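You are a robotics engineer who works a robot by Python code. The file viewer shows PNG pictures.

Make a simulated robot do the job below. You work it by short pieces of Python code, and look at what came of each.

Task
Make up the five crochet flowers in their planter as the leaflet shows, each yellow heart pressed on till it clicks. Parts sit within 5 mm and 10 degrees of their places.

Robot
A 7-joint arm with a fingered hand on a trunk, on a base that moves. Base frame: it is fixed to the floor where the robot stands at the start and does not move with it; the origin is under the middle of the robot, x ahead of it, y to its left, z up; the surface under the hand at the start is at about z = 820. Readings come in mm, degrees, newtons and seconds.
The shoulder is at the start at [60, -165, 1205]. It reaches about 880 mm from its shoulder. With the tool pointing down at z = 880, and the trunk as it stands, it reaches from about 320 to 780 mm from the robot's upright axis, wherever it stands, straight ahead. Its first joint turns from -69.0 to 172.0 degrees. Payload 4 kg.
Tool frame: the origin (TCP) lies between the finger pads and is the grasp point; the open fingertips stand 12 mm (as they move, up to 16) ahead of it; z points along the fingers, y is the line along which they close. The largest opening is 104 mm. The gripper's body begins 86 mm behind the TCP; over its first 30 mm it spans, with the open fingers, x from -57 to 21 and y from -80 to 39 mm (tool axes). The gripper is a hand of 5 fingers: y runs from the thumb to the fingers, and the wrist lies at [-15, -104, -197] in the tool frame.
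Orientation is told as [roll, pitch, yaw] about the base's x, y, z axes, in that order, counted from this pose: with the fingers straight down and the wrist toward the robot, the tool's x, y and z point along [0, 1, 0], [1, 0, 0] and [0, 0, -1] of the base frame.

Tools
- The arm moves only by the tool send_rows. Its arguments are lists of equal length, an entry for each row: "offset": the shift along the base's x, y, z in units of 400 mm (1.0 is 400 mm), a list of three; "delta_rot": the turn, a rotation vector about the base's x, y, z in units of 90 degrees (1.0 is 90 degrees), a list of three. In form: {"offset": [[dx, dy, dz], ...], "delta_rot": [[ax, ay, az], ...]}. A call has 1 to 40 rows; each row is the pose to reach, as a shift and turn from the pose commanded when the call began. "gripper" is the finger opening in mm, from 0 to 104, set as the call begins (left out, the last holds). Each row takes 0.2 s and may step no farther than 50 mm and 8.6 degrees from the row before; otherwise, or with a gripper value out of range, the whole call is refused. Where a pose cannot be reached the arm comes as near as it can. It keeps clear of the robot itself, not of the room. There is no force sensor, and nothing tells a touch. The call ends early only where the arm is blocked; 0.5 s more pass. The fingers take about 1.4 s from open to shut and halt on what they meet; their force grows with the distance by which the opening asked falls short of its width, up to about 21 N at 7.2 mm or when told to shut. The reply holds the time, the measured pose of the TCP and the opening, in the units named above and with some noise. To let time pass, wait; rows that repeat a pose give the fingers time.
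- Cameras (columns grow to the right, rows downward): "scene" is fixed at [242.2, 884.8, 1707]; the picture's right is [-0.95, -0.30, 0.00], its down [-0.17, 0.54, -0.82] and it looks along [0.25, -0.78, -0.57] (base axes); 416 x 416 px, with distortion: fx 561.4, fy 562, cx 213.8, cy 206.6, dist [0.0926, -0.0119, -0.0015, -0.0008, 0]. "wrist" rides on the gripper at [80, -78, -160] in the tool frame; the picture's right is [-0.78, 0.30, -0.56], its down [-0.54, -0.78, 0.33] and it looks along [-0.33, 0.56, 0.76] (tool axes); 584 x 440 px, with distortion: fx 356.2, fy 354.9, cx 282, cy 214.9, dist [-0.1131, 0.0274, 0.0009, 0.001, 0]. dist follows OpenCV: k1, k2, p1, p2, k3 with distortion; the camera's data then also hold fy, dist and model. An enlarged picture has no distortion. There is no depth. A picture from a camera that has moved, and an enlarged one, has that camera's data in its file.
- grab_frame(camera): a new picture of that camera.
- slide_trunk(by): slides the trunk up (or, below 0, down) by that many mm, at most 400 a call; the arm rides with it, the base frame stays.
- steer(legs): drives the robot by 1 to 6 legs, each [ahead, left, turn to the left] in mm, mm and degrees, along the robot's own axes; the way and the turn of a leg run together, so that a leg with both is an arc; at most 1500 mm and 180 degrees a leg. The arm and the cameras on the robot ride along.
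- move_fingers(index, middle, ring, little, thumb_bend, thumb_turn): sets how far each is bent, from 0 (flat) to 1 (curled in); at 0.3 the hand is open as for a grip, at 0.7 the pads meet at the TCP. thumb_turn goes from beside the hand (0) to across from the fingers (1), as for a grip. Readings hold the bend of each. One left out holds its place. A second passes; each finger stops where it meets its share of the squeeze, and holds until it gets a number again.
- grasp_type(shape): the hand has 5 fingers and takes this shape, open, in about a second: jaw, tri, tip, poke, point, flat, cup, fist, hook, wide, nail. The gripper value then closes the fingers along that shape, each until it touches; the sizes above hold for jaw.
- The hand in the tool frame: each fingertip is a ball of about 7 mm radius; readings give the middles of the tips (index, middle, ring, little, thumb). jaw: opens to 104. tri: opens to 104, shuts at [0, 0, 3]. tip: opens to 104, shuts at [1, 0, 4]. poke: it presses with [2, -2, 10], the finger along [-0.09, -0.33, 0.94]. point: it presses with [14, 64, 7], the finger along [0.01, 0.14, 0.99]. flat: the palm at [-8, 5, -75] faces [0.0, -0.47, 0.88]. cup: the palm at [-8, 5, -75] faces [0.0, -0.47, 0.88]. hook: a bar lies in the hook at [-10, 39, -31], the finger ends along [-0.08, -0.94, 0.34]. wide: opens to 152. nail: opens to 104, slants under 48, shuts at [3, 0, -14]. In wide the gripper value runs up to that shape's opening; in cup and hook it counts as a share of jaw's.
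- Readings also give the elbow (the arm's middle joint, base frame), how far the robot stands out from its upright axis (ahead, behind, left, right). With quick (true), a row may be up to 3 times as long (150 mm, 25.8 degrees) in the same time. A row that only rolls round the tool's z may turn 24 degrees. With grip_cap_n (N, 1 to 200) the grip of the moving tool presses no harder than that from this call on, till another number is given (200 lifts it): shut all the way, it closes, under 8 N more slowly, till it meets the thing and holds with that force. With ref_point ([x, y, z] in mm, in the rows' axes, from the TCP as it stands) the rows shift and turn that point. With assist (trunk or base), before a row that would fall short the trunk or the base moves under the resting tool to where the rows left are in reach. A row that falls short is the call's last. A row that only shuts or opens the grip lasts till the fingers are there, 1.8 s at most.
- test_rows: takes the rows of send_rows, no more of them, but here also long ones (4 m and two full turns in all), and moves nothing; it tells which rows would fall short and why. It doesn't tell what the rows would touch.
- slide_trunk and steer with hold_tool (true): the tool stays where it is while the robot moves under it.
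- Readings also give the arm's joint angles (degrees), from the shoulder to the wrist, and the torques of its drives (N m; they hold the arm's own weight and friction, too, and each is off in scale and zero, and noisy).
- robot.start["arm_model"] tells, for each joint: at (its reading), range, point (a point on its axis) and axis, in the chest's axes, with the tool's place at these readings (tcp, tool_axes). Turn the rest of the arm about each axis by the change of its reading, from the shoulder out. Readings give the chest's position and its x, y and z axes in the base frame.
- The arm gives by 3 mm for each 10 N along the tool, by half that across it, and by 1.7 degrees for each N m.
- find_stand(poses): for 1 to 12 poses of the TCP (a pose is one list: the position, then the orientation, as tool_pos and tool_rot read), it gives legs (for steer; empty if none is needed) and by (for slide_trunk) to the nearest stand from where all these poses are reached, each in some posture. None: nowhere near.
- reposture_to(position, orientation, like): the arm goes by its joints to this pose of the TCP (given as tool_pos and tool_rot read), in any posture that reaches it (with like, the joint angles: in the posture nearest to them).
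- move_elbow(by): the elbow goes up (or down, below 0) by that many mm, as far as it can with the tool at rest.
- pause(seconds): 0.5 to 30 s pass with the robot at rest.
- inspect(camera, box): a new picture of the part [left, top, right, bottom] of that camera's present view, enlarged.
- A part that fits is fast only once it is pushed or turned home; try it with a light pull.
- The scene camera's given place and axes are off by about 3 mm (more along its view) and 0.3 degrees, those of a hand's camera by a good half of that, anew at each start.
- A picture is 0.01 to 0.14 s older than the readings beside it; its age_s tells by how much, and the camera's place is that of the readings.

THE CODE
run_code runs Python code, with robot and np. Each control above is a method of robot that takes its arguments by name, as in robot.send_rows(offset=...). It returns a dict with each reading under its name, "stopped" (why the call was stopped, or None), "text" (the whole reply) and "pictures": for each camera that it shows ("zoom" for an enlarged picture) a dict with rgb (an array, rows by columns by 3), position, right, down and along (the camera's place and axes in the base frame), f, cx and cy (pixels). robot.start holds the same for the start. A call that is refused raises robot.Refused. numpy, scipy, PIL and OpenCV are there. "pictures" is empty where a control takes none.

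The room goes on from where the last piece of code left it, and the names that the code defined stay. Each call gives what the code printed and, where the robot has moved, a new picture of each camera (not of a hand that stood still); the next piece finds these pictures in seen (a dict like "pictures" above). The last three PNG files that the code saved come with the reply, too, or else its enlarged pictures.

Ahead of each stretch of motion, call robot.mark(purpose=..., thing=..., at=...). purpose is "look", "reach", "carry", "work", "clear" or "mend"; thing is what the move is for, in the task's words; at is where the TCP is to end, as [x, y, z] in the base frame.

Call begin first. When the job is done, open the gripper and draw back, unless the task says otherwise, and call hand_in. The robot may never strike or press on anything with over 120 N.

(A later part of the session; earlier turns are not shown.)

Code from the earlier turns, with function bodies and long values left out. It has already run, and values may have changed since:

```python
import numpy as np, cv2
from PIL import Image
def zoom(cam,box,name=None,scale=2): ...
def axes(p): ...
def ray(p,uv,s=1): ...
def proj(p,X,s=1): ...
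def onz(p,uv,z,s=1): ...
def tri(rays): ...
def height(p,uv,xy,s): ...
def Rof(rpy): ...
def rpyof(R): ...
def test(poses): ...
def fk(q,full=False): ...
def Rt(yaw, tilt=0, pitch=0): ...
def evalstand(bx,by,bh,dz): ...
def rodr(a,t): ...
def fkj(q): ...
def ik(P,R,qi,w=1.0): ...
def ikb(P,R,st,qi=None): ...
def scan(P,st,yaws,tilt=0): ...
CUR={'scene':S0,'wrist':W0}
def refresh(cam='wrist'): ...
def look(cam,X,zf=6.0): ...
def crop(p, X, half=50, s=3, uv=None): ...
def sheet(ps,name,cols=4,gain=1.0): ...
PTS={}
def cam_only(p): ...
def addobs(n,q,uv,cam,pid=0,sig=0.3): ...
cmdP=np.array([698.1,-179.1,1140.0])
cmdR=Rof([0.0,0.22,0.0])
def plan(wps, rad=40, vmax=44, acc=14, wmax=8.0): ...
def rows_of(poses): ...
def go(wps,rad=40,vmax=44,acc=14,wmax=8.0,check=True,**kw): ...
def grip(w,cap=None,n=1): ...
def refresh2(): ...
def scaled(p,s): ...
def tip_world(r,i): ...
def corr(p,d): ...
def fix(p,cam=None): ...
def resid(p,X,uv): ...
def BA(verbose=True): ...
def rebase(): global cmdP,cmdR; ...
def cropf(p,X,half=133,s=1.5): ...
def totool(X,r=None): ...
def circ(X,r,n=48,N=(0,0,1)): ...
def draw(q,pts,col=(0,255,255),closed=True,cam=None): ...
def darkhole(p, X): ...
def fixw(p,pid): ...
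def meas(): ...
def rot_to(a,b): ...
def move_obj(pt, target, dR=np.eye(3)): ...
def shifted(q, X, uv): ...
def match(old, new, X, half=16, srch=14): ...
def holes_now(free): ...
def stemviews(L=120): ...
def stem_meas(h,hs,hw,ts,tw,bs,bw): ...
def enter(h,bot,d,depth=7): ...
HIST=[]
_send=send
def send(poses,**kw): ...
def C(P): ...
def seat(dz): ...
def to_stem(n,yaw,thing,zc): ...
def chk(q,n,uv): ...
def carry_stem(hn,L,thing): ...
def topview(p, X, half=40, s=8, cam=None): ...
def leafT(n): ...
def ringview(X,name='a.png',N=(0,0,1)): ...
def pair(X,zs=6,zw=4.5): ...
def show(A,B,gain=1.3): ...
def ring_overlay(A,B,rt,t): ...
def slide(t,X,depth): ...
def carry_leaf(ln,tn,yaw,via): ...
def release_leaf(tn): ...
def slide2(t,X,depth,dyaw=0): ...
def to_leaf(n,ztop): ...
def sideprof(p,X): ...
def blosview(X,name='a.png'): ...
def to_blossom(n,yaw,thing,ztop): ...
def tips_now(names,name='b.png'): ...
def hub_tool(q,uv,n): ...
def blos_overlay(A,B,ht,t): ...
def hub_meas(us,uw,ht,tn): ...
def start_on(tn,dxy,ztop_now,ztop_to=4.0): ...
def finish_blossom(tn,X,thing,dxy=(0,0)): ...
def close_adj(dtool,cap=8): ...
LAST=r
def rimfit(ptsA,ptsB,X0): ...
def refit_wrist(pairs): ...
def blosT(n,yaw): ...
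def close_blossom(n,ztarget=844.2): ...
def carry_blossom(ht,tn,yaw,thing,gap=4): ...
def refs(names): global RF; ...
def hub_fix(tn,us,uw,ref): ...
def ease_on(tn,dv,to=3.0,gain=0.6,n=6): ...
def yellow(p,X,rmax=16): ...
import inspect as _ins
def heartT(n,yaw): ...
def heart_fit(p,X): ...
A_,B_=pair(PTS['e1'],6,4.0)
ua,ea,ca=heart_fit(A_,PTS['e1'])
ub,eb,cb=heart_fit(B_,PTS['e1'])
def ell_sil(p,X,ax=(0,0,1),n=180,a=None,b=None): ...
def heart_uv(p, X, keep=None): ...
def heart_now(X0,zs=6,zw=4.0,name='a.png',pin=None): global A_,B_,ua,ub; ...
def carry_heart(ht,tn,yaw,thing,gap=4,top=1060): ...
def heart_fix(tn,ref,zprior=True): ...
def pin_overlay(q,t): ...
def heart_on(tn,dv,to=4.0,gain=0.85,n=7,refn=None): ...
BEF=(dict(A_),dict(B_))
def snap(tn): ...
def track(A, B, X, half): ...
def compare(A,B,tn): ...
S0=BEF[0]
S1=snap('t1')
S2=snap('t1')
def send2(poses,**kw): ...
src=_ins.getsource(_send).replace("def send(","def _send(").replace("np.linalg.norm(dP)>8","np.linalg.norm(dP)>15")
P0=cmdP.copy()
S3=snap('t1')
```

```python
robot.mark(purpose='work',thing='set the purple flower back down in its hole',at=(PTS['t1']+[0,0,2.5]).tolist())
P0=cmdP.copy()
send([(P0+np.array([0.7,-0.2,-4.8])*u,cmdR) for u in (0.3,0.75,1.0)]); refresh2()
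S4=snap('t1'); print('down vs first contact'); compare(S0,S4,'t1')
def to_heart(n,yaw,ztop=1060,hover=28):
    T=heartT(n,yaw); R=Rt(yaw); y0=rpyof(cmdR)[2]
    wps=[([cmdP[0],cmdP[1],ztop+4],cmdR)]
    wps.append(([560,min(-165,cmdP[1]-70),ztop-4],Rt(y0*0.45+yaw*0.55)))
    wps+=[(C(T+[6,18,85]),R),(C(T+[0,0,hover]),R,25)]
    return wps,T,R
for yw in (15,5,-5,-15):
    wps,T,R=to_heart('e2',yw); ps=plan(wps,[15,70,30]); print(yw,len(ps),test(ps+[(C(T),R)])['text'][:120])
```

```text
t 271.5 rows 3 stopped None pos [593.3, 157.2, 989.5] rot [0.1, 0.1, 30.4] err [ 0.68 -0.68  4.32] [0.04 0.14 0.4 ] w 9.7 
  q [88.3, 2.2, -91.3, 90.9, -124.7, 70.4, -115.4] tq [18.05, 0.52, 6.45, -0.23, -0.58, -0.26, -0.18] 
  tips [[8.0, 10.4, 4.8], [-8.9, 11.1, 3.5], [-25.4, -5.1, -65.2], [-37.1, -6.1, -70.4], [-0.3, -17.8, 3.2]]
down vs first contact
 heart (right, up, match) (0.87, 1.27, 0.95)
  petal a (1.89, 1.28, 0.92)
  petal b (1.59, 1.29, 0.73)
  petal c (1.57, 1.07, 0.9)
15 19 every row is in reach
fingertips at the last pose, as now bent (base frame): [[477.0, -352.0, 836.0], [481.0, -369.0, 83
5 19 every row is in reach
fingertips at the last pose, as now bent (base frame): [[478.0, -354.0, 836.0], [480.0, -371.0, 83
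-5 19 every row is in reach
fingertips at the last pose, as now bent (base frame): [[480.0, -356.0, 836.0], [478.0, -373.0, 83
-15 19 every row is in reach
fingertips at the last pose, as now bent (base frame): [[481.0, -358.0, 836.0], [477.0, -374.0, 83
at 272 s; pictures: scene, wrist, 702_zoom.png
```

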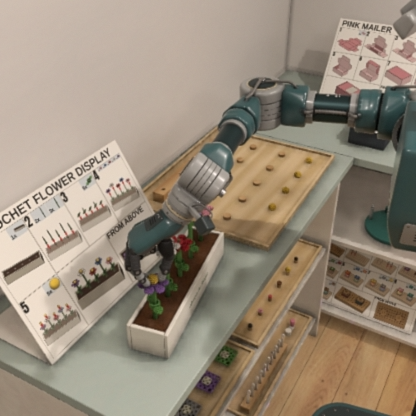

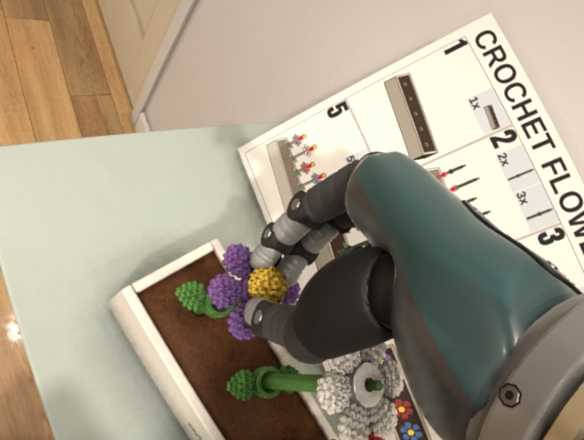

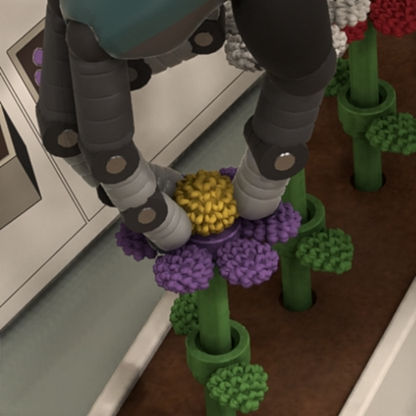

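```python
HZ=840.0
robot.mark(purpose='clear',thing='purple flower with its heart',at=[593,157,1060])
grip(37,7); 
yaw=0; wps,T,R=to_heart('e2',yaw)
robot.mark(purpose='reach',thing='second yellow heart',at=T.tolist())
go(wps,[15,70,30]); refresh2()
X=heart_now(PTS['e2'],6,4.5)
z=look('scene',[590,25,960],3.4); q=scaled(z,2.4); q['cam']='scene'
for n in ['t1','t2','t3','t4','t5']: draw(q,PTS[n])
Image.fromarray(q['rgb']).save('b.png')
S5=snap('t1'); compare(S0,S5,'t1')
```

```text
t 273.6 rows 1 stopped None pos [594.6, 155.6, 987.5] rot [0.1, 0.2, 30.3] err [ 1.98 -2.28  2.32] [-0.01  0.22  0.3 ] w 34.0 
  q [88.2, 2.1, -91.4, 90.8, -124.8, 70.5, -115.4] tq [19.23, 0.21, 7.25, 0.12, -0.69, -0.31, -0.04] 
  tips [[8.6, 23.4, 3.5], [-8.8, 23.5, 5.2], [-25.5, -7.1, -56.4], [-36.6, -8.6, -62.9], [0.0, -23.5, 3.2]]
t 278.3 rows 19 stopped None pos [467.6, -362.0, 867.2] rot [0.0, 0.5, 0.3] err [1.25 0.1  1.6 ] [-0.   0.5  0.3] w 37.1 
  q [66.5, 91.3, -98.0, 133.8, -149.3, 46.9, -112.6] tq [5.76, 4.92, 5.11, 1.84, -0.53, -0.37, -0.07] 
  tips [[8.9, 24.8, 4.1], [-9.0, 25.2, 3.9], [-25.3, -6.6, -55.5], [-36.1, -7.5, -61.7], [0.4, -27.8, 3.2]]
inl 0.98 -0.0 0.91 0.32 X [ 467.63 -363.8   834.37] [1.24, 1.24] tool [-1.8   0.31 32.83] 
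 heart (right, up, match) (0.42, 0.32, 0.93)
  petal a (-0.05, 0.54, 0.98)
  petal b (-0.05, 0.43, 0.55)
  petal c (-0.06, 0.32, 0.96)
at 278 s; pictures: scene, wrist, a.png, b.png
```

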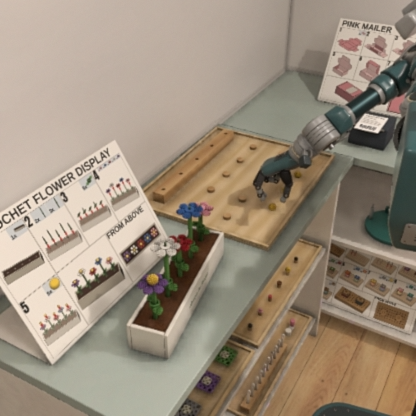

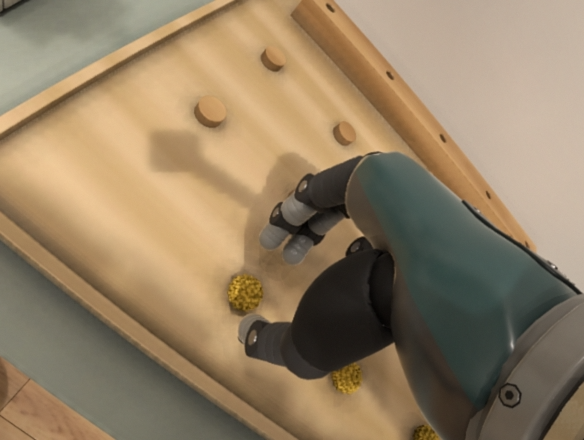

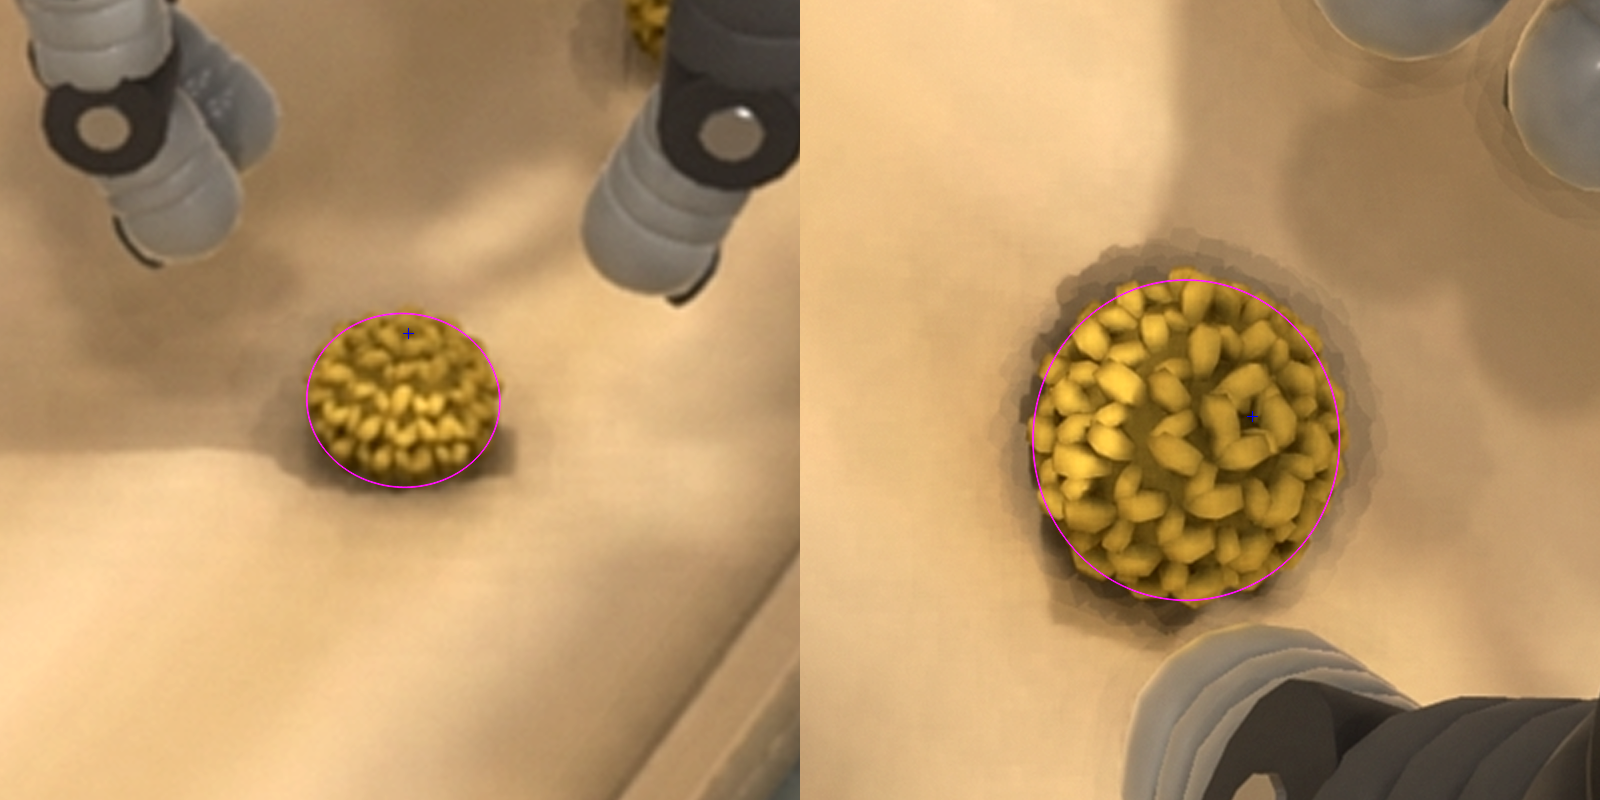

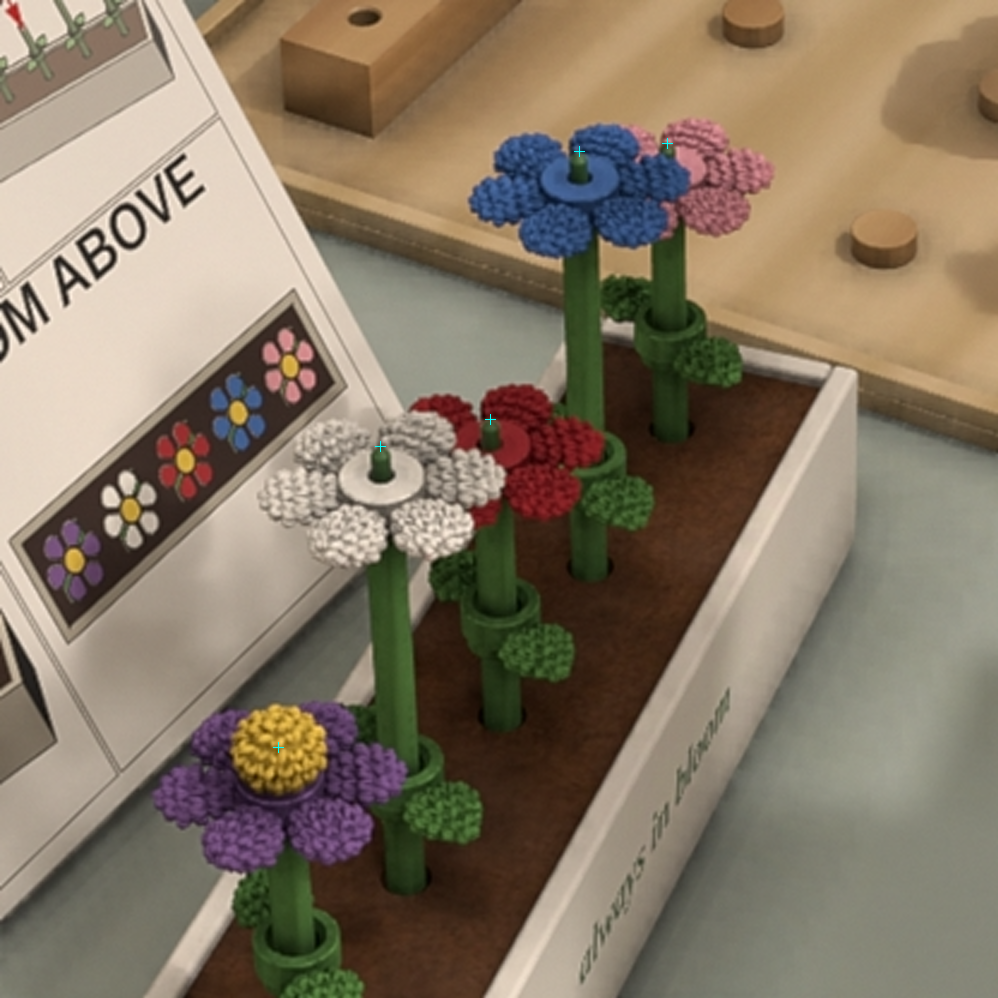

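```python
def down_to_heart(n,zc=837.4):
    Xb=onz(B_,ub,835.55); P,Rm=meas(); tl=totool(Xb); print('heart in tool by wrist',tl,'scene',onz(A_,ua,835.55)-PTS[n])
    d=Rm@np.array([tl[0]-0.2,tl[1]+0.0,0]); tgt=cmdP+[d[0]*0.8,d[1]*0.8,0]; tgt[2]=zc
    go([(tgt,cmdR)],vmax=12,acc=5); refresh2()
    X=heart_now(PTS[n],6,4.0); print('tool by wrist',totool(onz(B_,ub,835.55)))
down_to_heart('e2')
```

```text
heart in tool by wrist [-0.95 -1.48 31.66] scene [-0.07 -0.07  0.  ]
t 279.7 rows 5 stopped None pos [465.4, -363.5, 840.7] rot [0.0, 0.5, 0.3] err [ 0.23 -0.47  3.3 ] [-0.   0.5  0.3] w 37.1 
  q [63.4, 89.3, -100.2, 131.4, -156.0, 44.6, -107.8] tq [6.14, 5.55, 4.89, 2.25, -0.53, -0.25, -0.03] 
  tips [[8.9, 24.8, 4.1], [-9.0, 25.2, 3.9], [-25.3, -6.6, -55.5], [-36.1, -7.5, -61.7], [0.4, -27.8, 3.2]]
inl 0.98 0.07 0.88 0.33 X [ 468.66 -364.5   834.33] [0.3, 0.3] tool [-1.01  3.31  6.34] 
tool by wrist [-0.31  2.41  5.13]
at 280 s; pictures: scene, wrist, a.png
```

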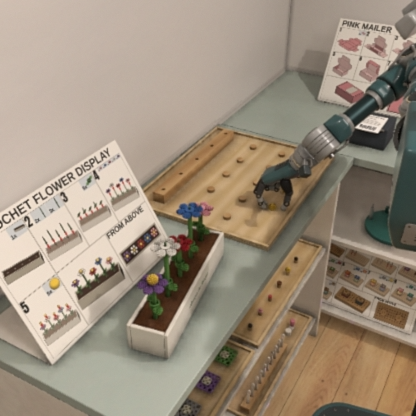

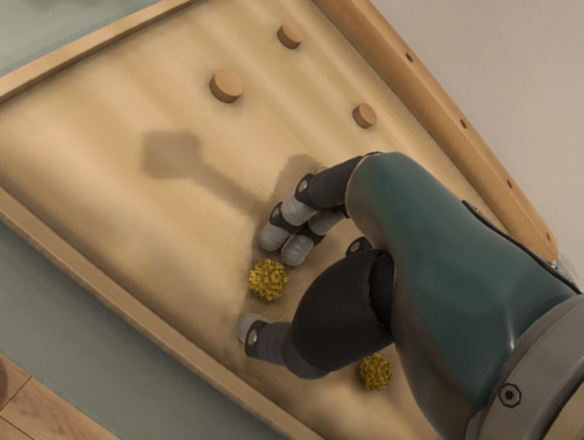

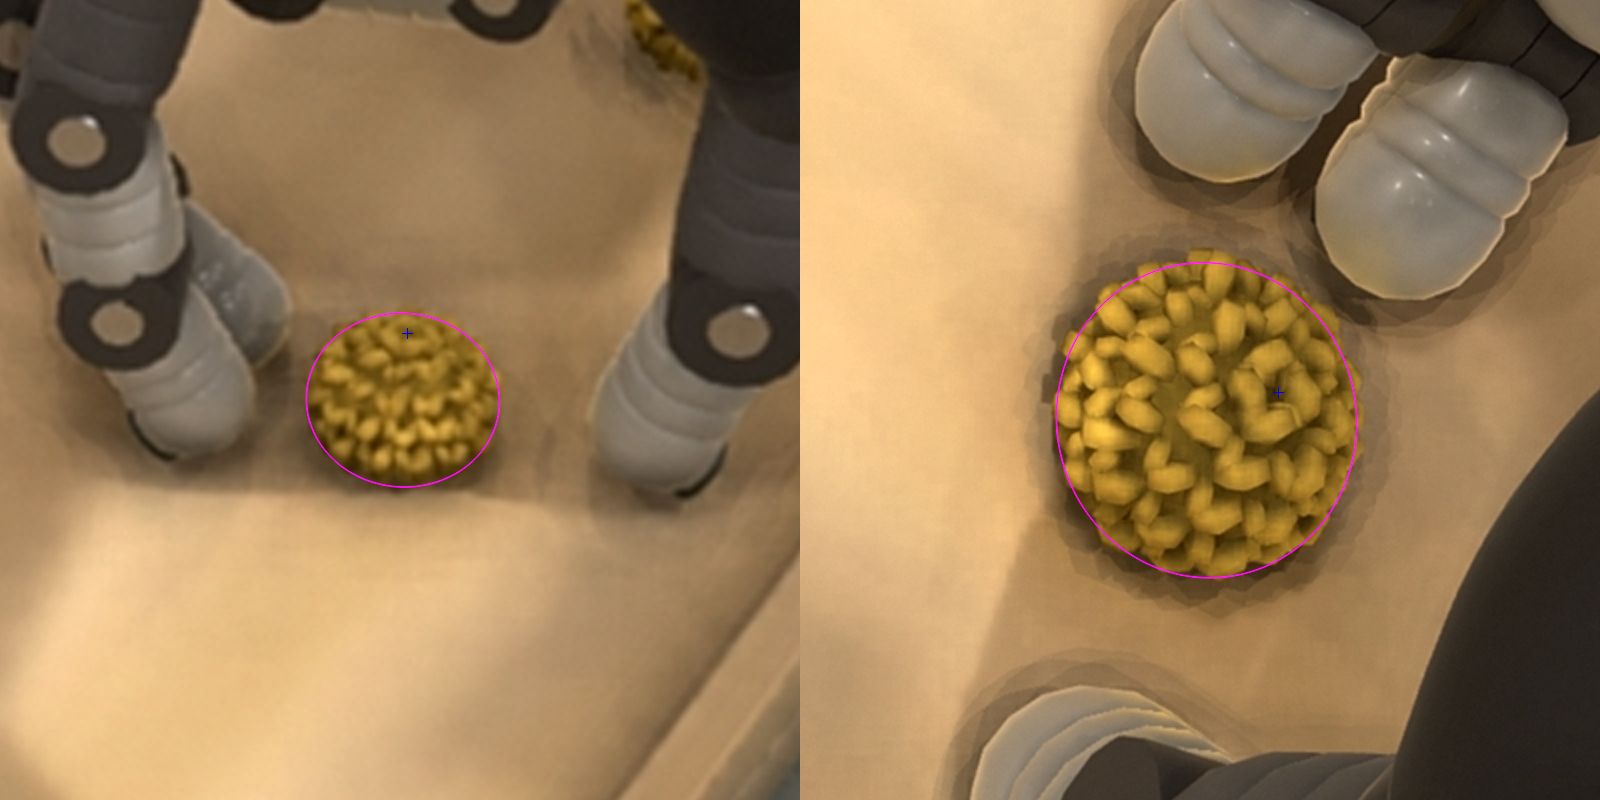

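```python
def nudge_close(dt,dz=0):
    P,Rm=meas(); d=Rm@np.array([dt[0],dt[1],0])+[0,0,dz]
    if np.linalg.norm(d)>0.5: send([(cmdP+d*0.55,cmdR),(cmdP+d,cmdR)])
    grip(0,7,n=1); refresh2()
    P,Rm=meas(); return heart_now(P+Rm@np.array([0.4,-0.6,4.5]))
X=nudge_close((-0.6,2.4),-0.6)
```

```text
t 280.6 rows 2 stopped None pos [469.3, -363.8, 840.4] rot [0.0, 0.4, 0.3] err [ 1.72 -0.19  3.62] [-0.   0.4  0.3] w 37.1 
  q [63.5, 88.9, -100.0, 130.8, -155.5, 44.5, -108.2] tq [6.53, 5.33, 4.88, 1.98, -0.62, -0.21, 0.01] 
  tips [[8.4, 24.7, 3.7], [-9.0, 25.2, 3.9], [-25.3, -6.6, -55.5], [-36.1, -7.5, -61.7], [0.4, -27.8, 3.2]]
t 281.7 rows 1 stopped None pos [468.5, -363.9, 841.1] rot [0.0, 0.3, 0.3] err [ 0.92 -0.29  4.32] [-0.   0.3  0.3] w 12.3 
  q [63.6, 88.9, -99.9, 130.8, -155.5, 44.5, -108.2] tq [5.33, 6.27, 3.84, 2.29, -0.06, -0.02, -0.16] 
  tips [[9.2, 13.4, 5.3], [-9.1, 13.5, 3.9], [-25.3, -6.6, -55.5], [-36.1, -7.5, -61.7], [0.3, -17.6, 3.2]]
inl 0.72 0.07 0.65 0.17 X [ 469.05 -362.96  835.07] [0.66, 0.66] tool [0.94 0.59 6.03]
at 282 s; pictures: scene, wrist, a.png
```

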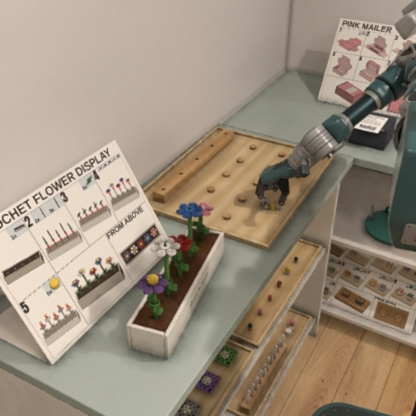

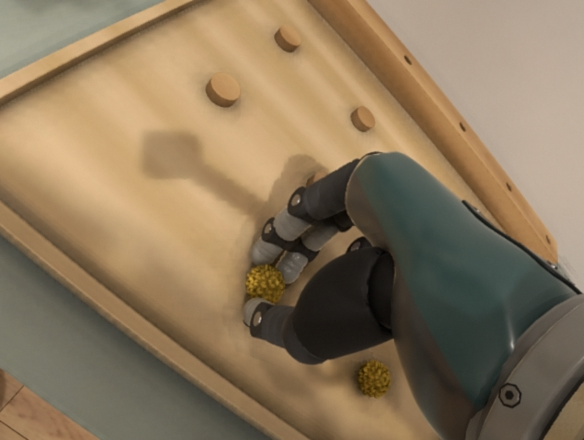

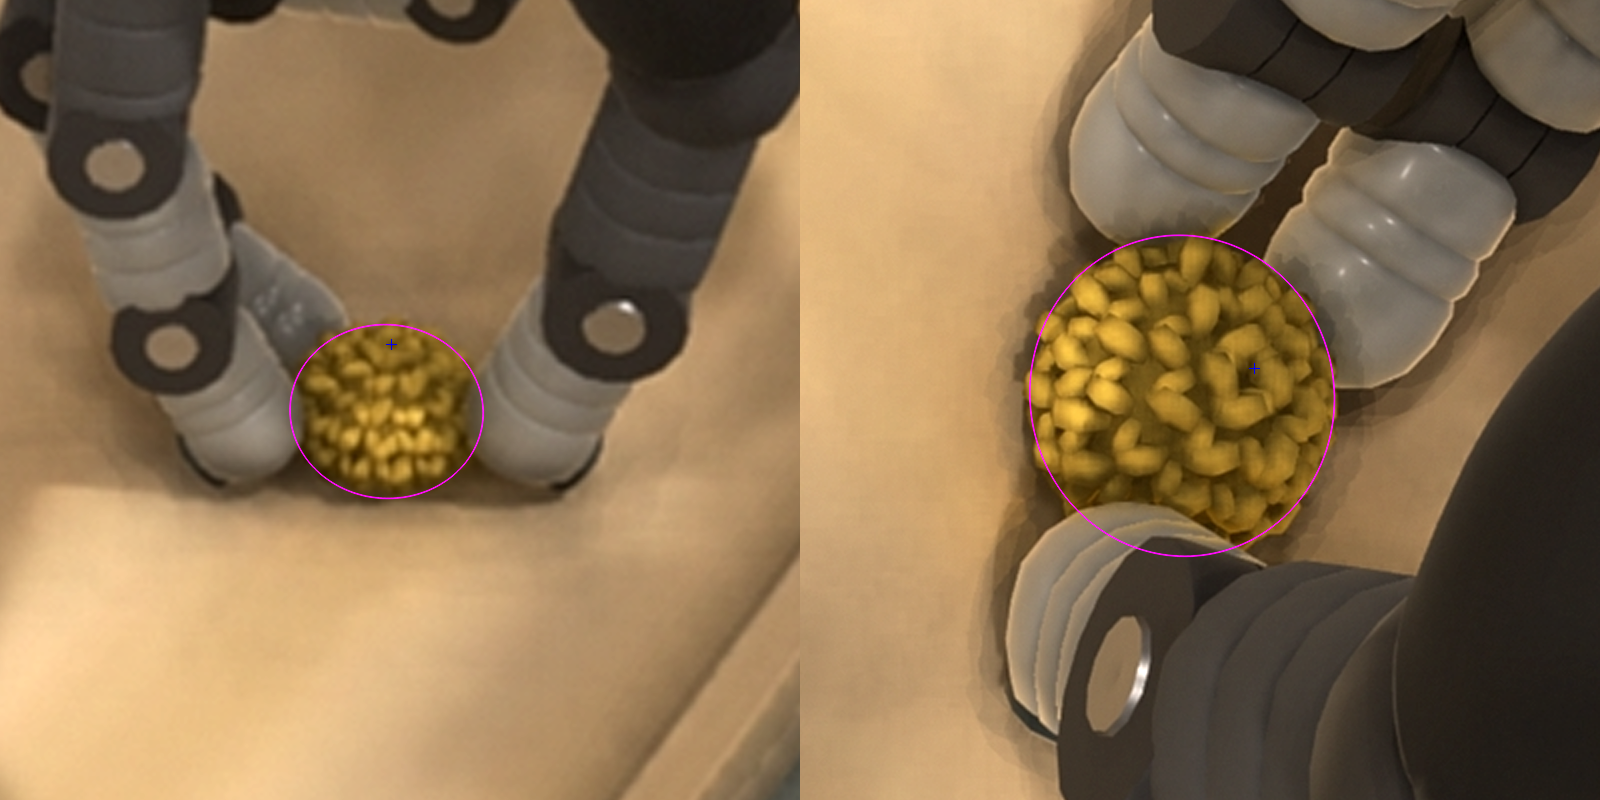

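```python
HT=np.array([0.6,-0.3,4.6])
wps,T=carry_heart(HT,'t3',30,'')
robot.mark(purpose='carry',thing='second yellow heart to the red flower',at=(T-[0,0,13]).tolist())
go(wps,rad=[25,70,10],acc=12); refresh2()
P,Rm=meas(); X=heart_now(P+Rm@HT,6,3.3,pin='t3')
refs(['t2','t3','t4'])
```

```text
t 285.8 rows 18 stopped None pos [590.0, 25.9, 1003.8] rot [0.0, 0.3, 30.2] err [1.12 0.01 2.04] [-0.15  0.26  0.2 ] w 12.3 
  q [88.2, 24.1, -88.7, 109.5, -122.9, 71.0, -119.7] tq [18.06, 0.95, 7.15, -0.06, -0.79, -0.48, -0.07] 
  tips [[7.8, 8.5, 1.9], [-9.6, 6.5, 1.4], [-25.0, -4.1, -65.3], [-37.2, -5.2, -70.0], [0.7, -6.9, 0.3]]
inl 0.27 0.03 0.56 0.06 X [ 592.45   28.9  1018.51] [3.7, 3.7] tool [  1.36   3.56 -14.73] ('heart-pin', array([ 2.63,  3.45, 31.95]))
['t2', 't3', 't4']
at 286 s; pictures: scene, wrist, a.png, b.png
```

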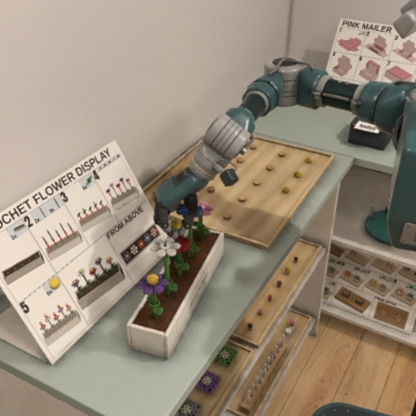

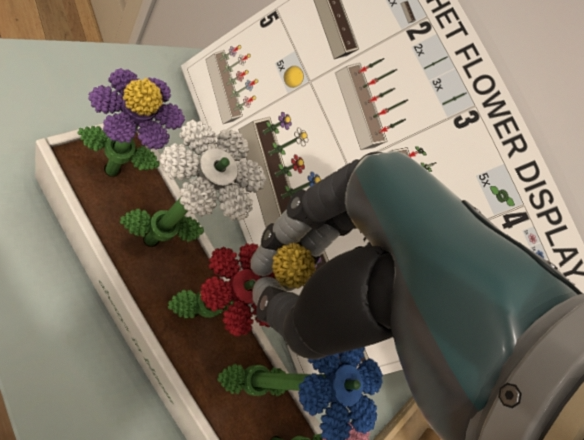

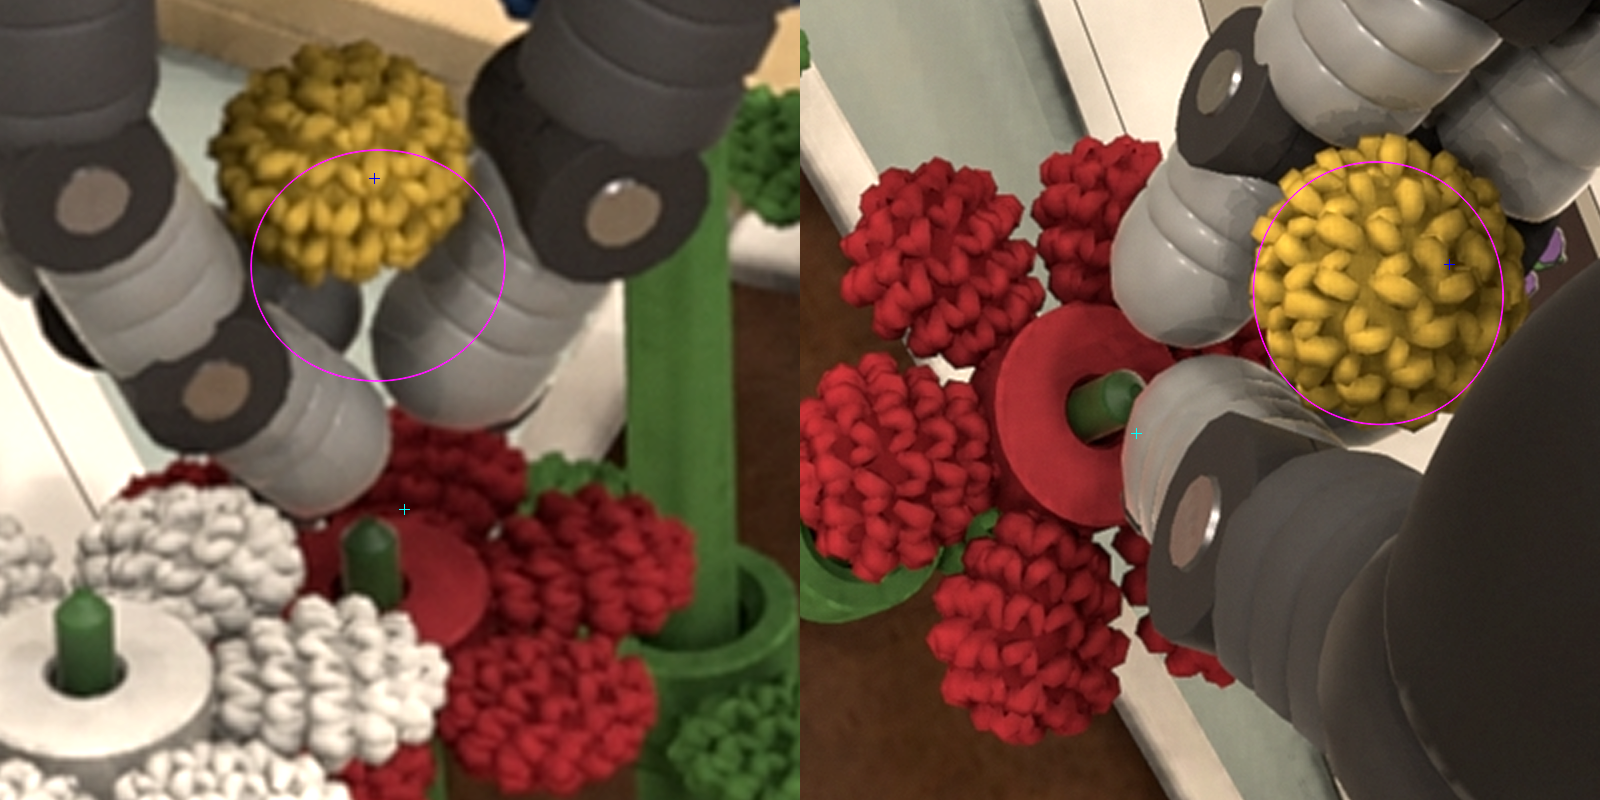

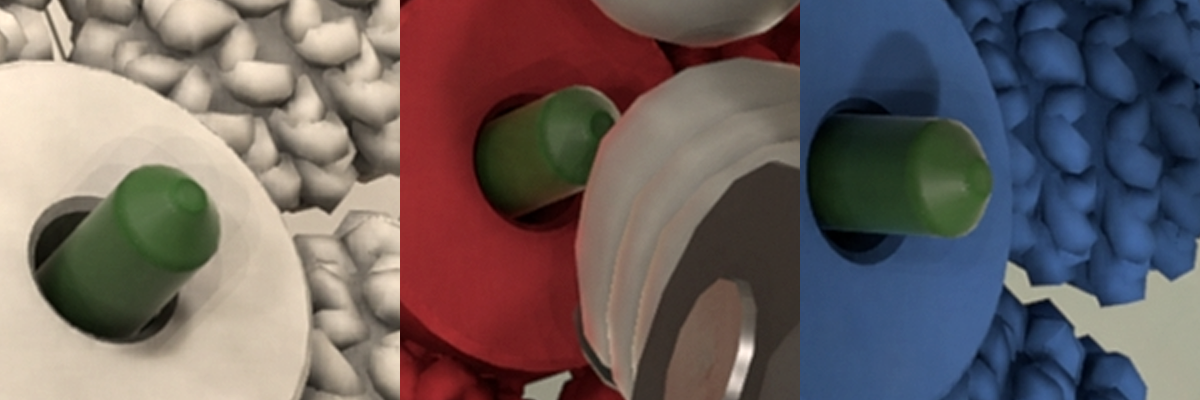

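```python
r=robot.grab_frame(camera='scene'); CUR['scene']=r['pictures']['scene']; r=refresh2(); print(r['text'])
X0=np.array([594,28,1022.]); X=heart_now(X0,6,3.0,pin='t3')
z=look('scene',[590,25,980],3.4); q=scaled(z,2.4); q['cam']='scene'
for n in ['t1','t2','t3','t4','t5']: draw(q,PTS[n])
Image.fromarray(q['rgb']).save('b.png')
print(LAST['text'])
for P,_ in HIST[-1][0]: print(np.round(P),end=' ')
```

```text
taken
inl 0.93 -0.12 0.91 0.18 X [ 592.43   29.55 1026.38] [0.02, 0.02] tool [  1.93   3.82 -22.6 ] ('heart-pin', array([ 2.61,  4.1 , 39.82]))
t: 285.8
tool_pos: [590.0, 25.9, 1003.8]
tool_rot: [0.0, 0.3, 30.2]
width: 12.3
shape: tri
bend: [0.7, 0.71, 1.0, 1.0, 0.65, 1.0]
fingertips: [[7.8, 8.5, 1.9], [-9.6, 6.5, 1.4], [-25.0, -4.1, -65.3], [-37.2, -5.2, -70.0], [0.7, -6.9, 0.3]]
joint angles: [88.2, 24.1, -88.7, 109.5, -122.9, 71.0, -119.7]
joint torques: [18.06, 0.95, 7.15, -0.06, -0.79, -0.48, -0.07]
elbow: [461.6, -357.1, 1196.4]
joints allow a turn about the tool's z of: [330.0, -30.0]
trunk travel left (down, up): [-701.0, 209.0]
robot x, y, heading: [84.4, -69.7, -0.0]
stands out: [562.0, 240.0, 240.0, 346.0]
chest position: [85.3, -72.1, 1206.4]
chest axes: [[1.0, 0.0, -0.0028], [0.0, 1.0, 0.0015], [0.0028, -0.0015, 1.0]]
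[ 468. -364.  837.] [ 468. -364.  847.] [ 468. -363.  868.] [ 476. -350.  897.] [ 493. -325.  927.] [ 510. -299.  957.] [ 527. -273.  988.] [ 544. -247. 1018.] [ 558. -214. 1041.] [ 568. -174. 1054.] [ 574. -131. 1057.] [ 578.  -88. 1058.] [ 582.  -44. 1059.] [ 586.   -5. 1059.] [ 589.   22. 1058.] [ 589.   26. 1042.] [ 589.   26. 1026.] [ 589.   26. 1011.] [ 589.   26. 1002.]
at 286 s; pictures: a.png, b.png
```

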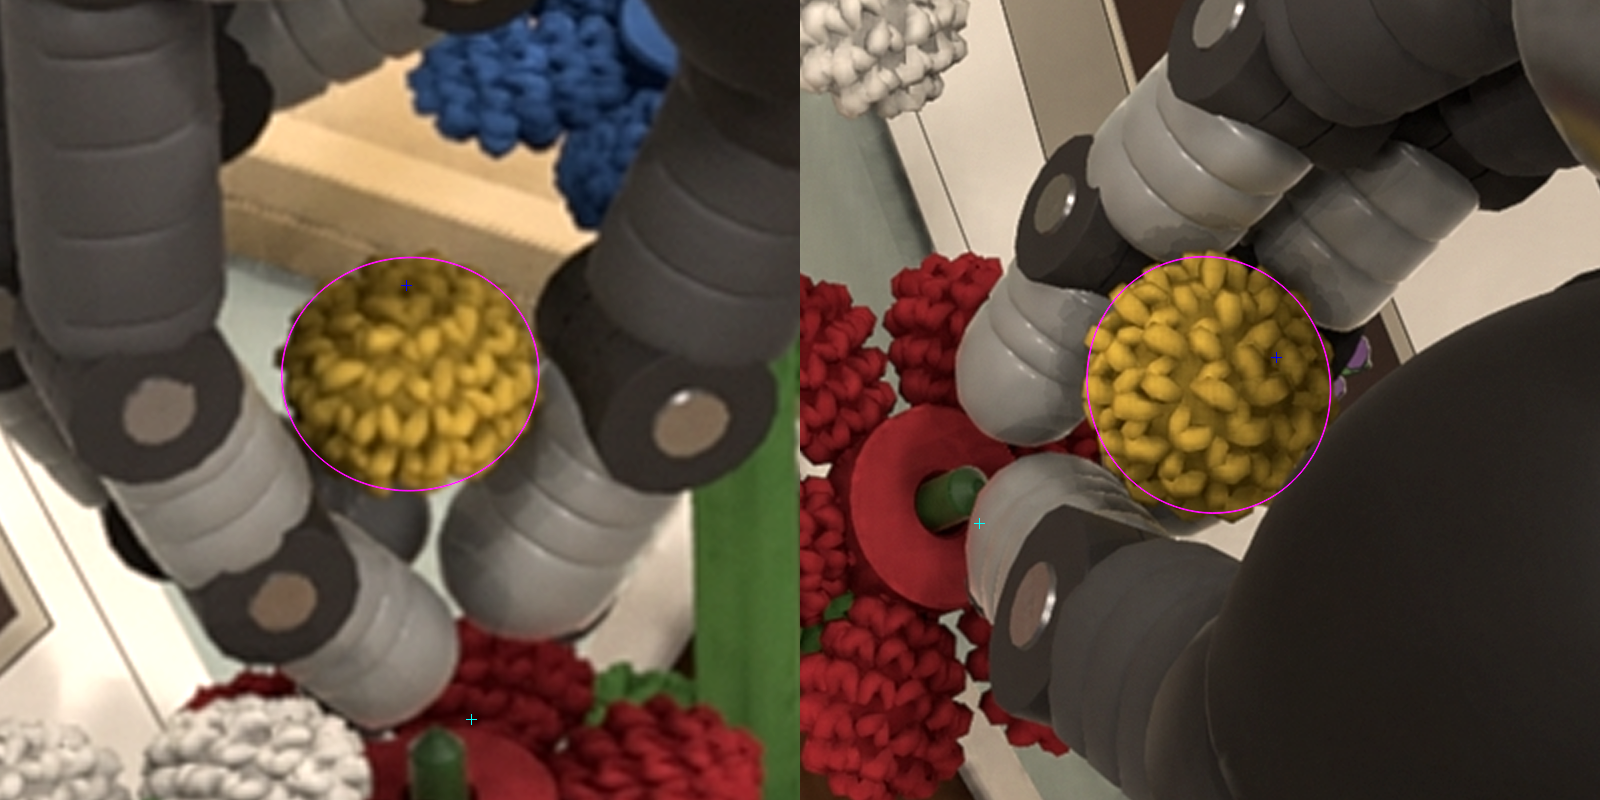

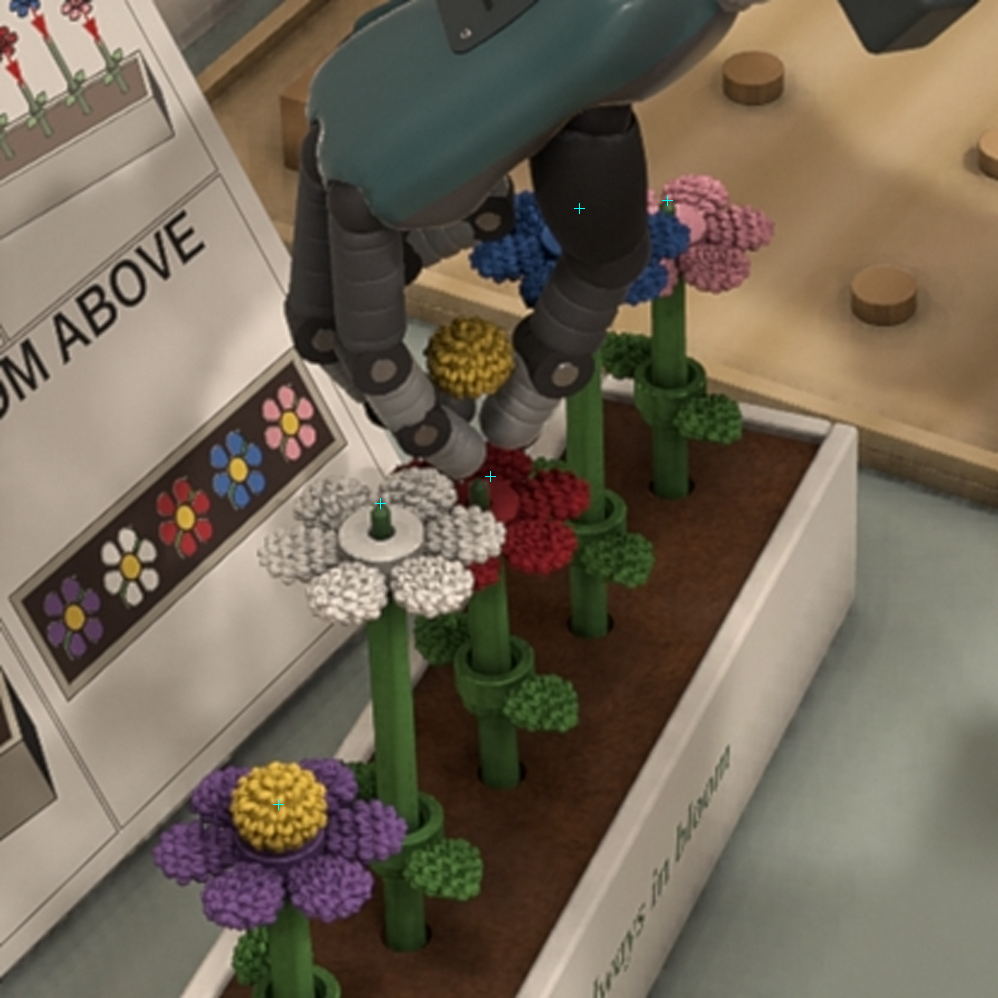

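```python
for nm,a,b in (('index DIP',(283,600),(255,203)),('index PIP',(158,410),(420,15)),('thumb IP',(690,422),(232,603)),('pin tip',(437,731),(168,483))):
    Y,e=tri([ray(A_,a),ray(B_,b)]); print(nm,Y,e,'tool',totool(Y),'rel t3',Y-PTS['t3'])
print('heart',X,totool(X))
a=look('scene',[592,28,1010],6); b=look('wrist',[592,28,1020],5)
Image.fromarray(np.clip(scaled(a,3)['rgb']*1.5,0,255).astype(np.uint8)).save('a.png')
Image.fromarray(np.clip(scaled(b,2)['rgb']*1.6,0,255).astype(np.uint8)).save('b.png')
```

```text
index DIP [ 597.05   48.88 1015.02] [0.03, 0.03] tool [ 16.32  17.59 -11.31] rel t3 [ 7.22 23.42 28.46]
index PIP [ 604.69   55.5  1038.1 ] [0.02, 0.02] tool [ 18.19  27.4  -34.44] rel t3 [14.87 30.04 51.54]
thumb IP [ 569.12   23.86 1022.43] [0.04, 0.04] tool [  8.74 -19.17 -18.53] rel t3 [-20.7   -1.59  35.87]
pin tip [591.13  29.34 987.48] [0.43, 0.43] tool [ 2.4   2.79 16.31] rel t3 [1.31 3.88 0.92]
heart [ 592.43   29.55 1026.38] [  1.93   3.82 -22.6 ]
at 286 s; pictures: a.png, b.png
```

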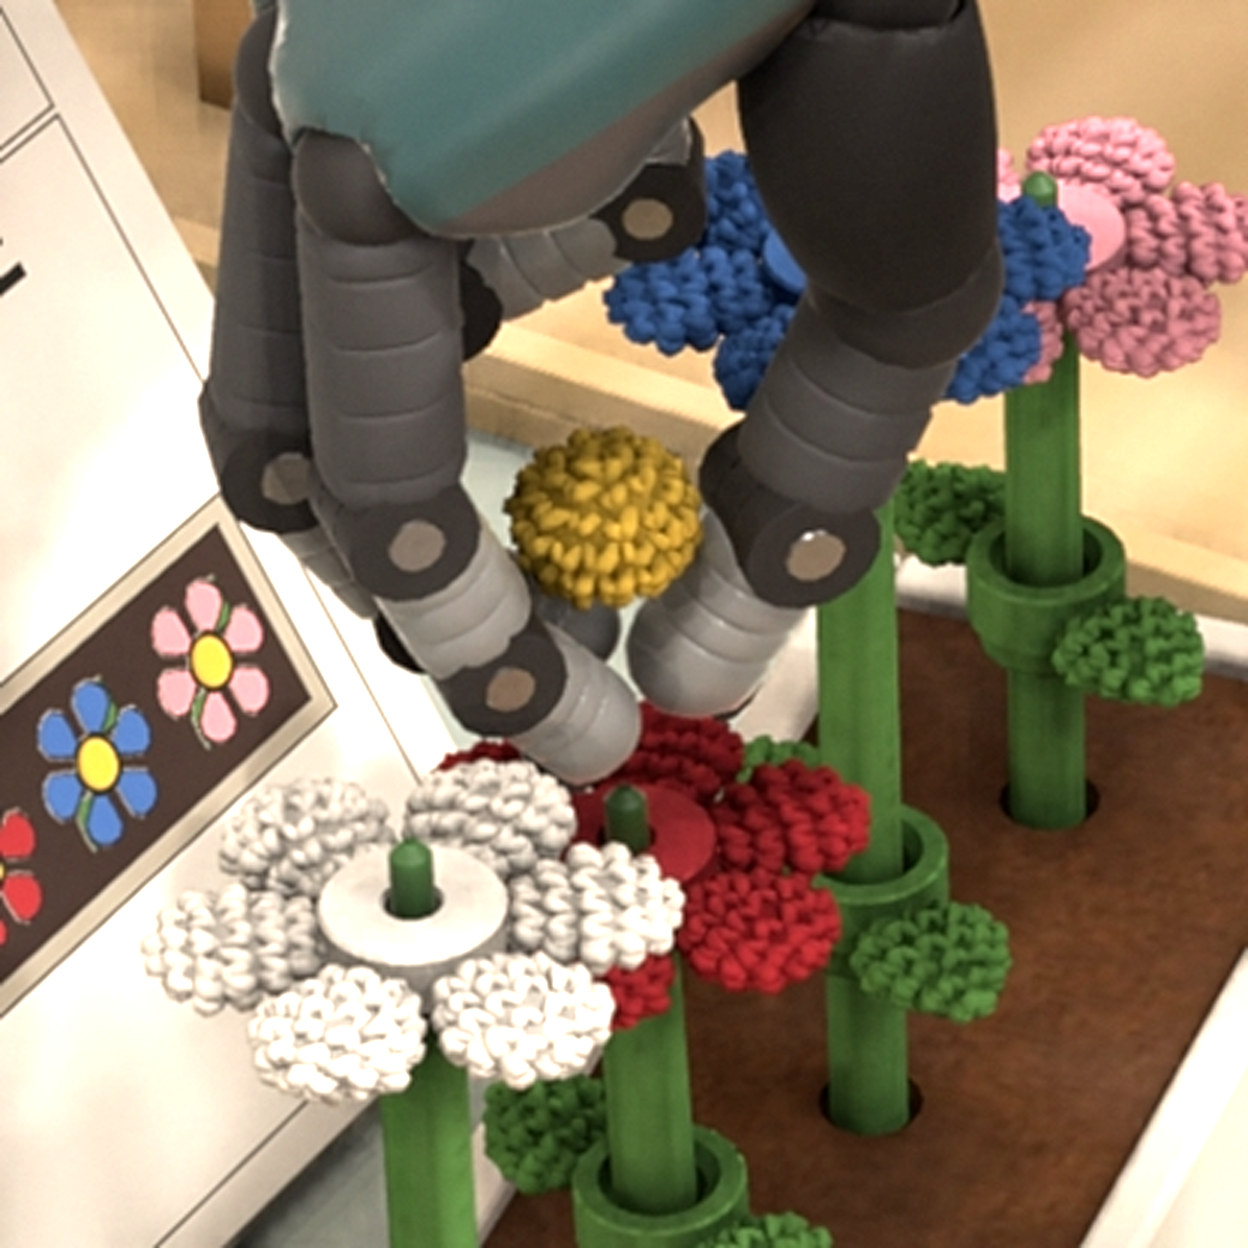

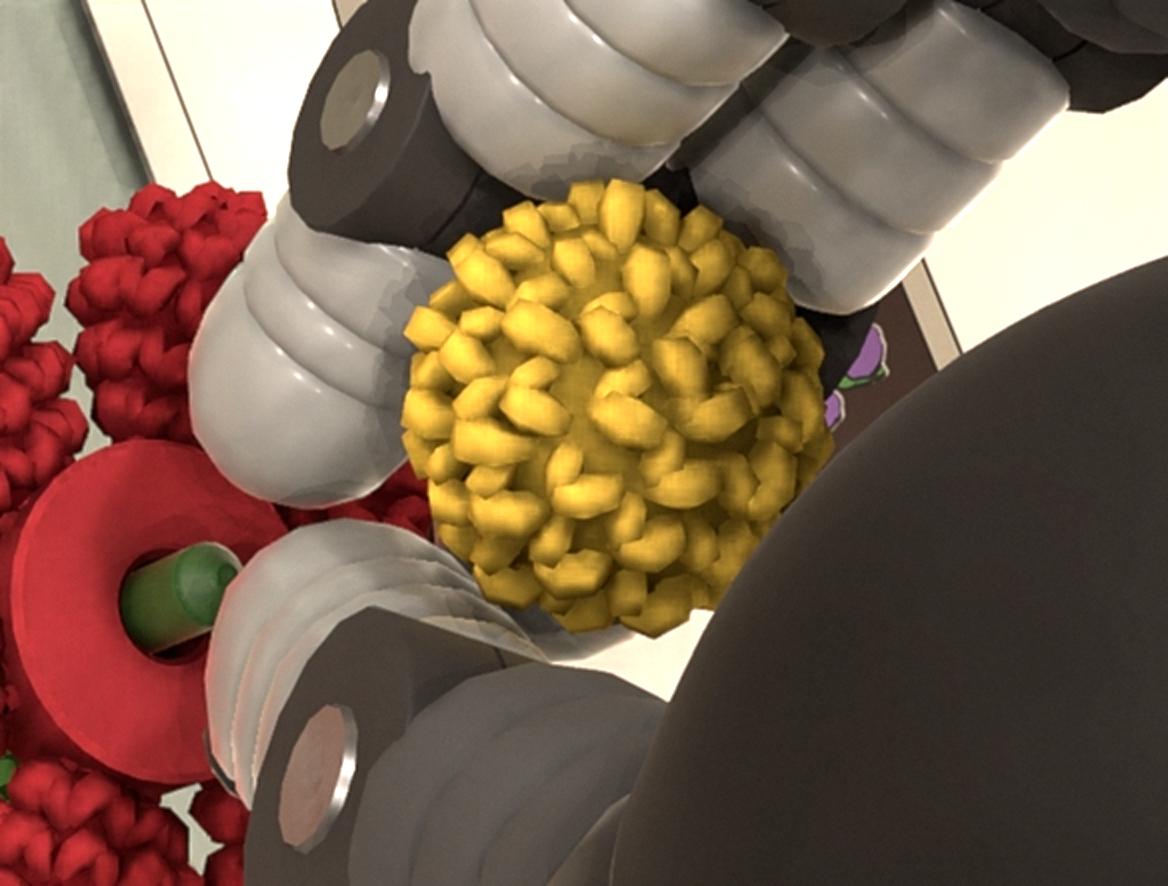

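```python
robot.mark(purpose='mend',thing='second yellow heart, slipped up in the grip',at=LAST['tool_pos'])
XA=X.copy()
grip(9,7); refresh2()
X=heart_now(np.array([592,28,1023.]),6,3.0,pin='t3'); print('moved',X-XA)
a=look('scene',[592,28,1010],6)
Image.fromarray(np.clip(scaled(a,3)['rgb']*1.5,0,255).astype(np.uint8)).save('b.png')
```

```text
t 286.2 rows 1 stopped None pos [590.2, 25.8, 1003.8] rot [0.0, 0.3, 30.2] err [ 1.32 -0.09  2.04] [-0.15  0.26  0.2 ] w 8.3 
  q [88.2, 24.1, -88.7, 109.5, -122.9, 70.9, -119.8] tq [18.44, 0.73, 7.18, 0.21, -0.68, -0.37, -0.03] 
  tips [[8.1, 10.3, 3.6], [-8.9, 9.2, 2.8], [-25.0, -7.6, -55.8], [-36.1, -8.3, -62.1], [0.1, -10.4, 2.3]]
inl 0.91 -0.22 0.87 0.13 X [ 591.66   28.83 1026.42] [0.01, 0.01] tool [  1.89   2.67 -22.64] ('heart-pin', array([ 1.84,  3.38, 39.87]))
moved [-0.77 -0.72  0.05]
at 286 s; pictures: scene, wrist, a.png, b.png
```

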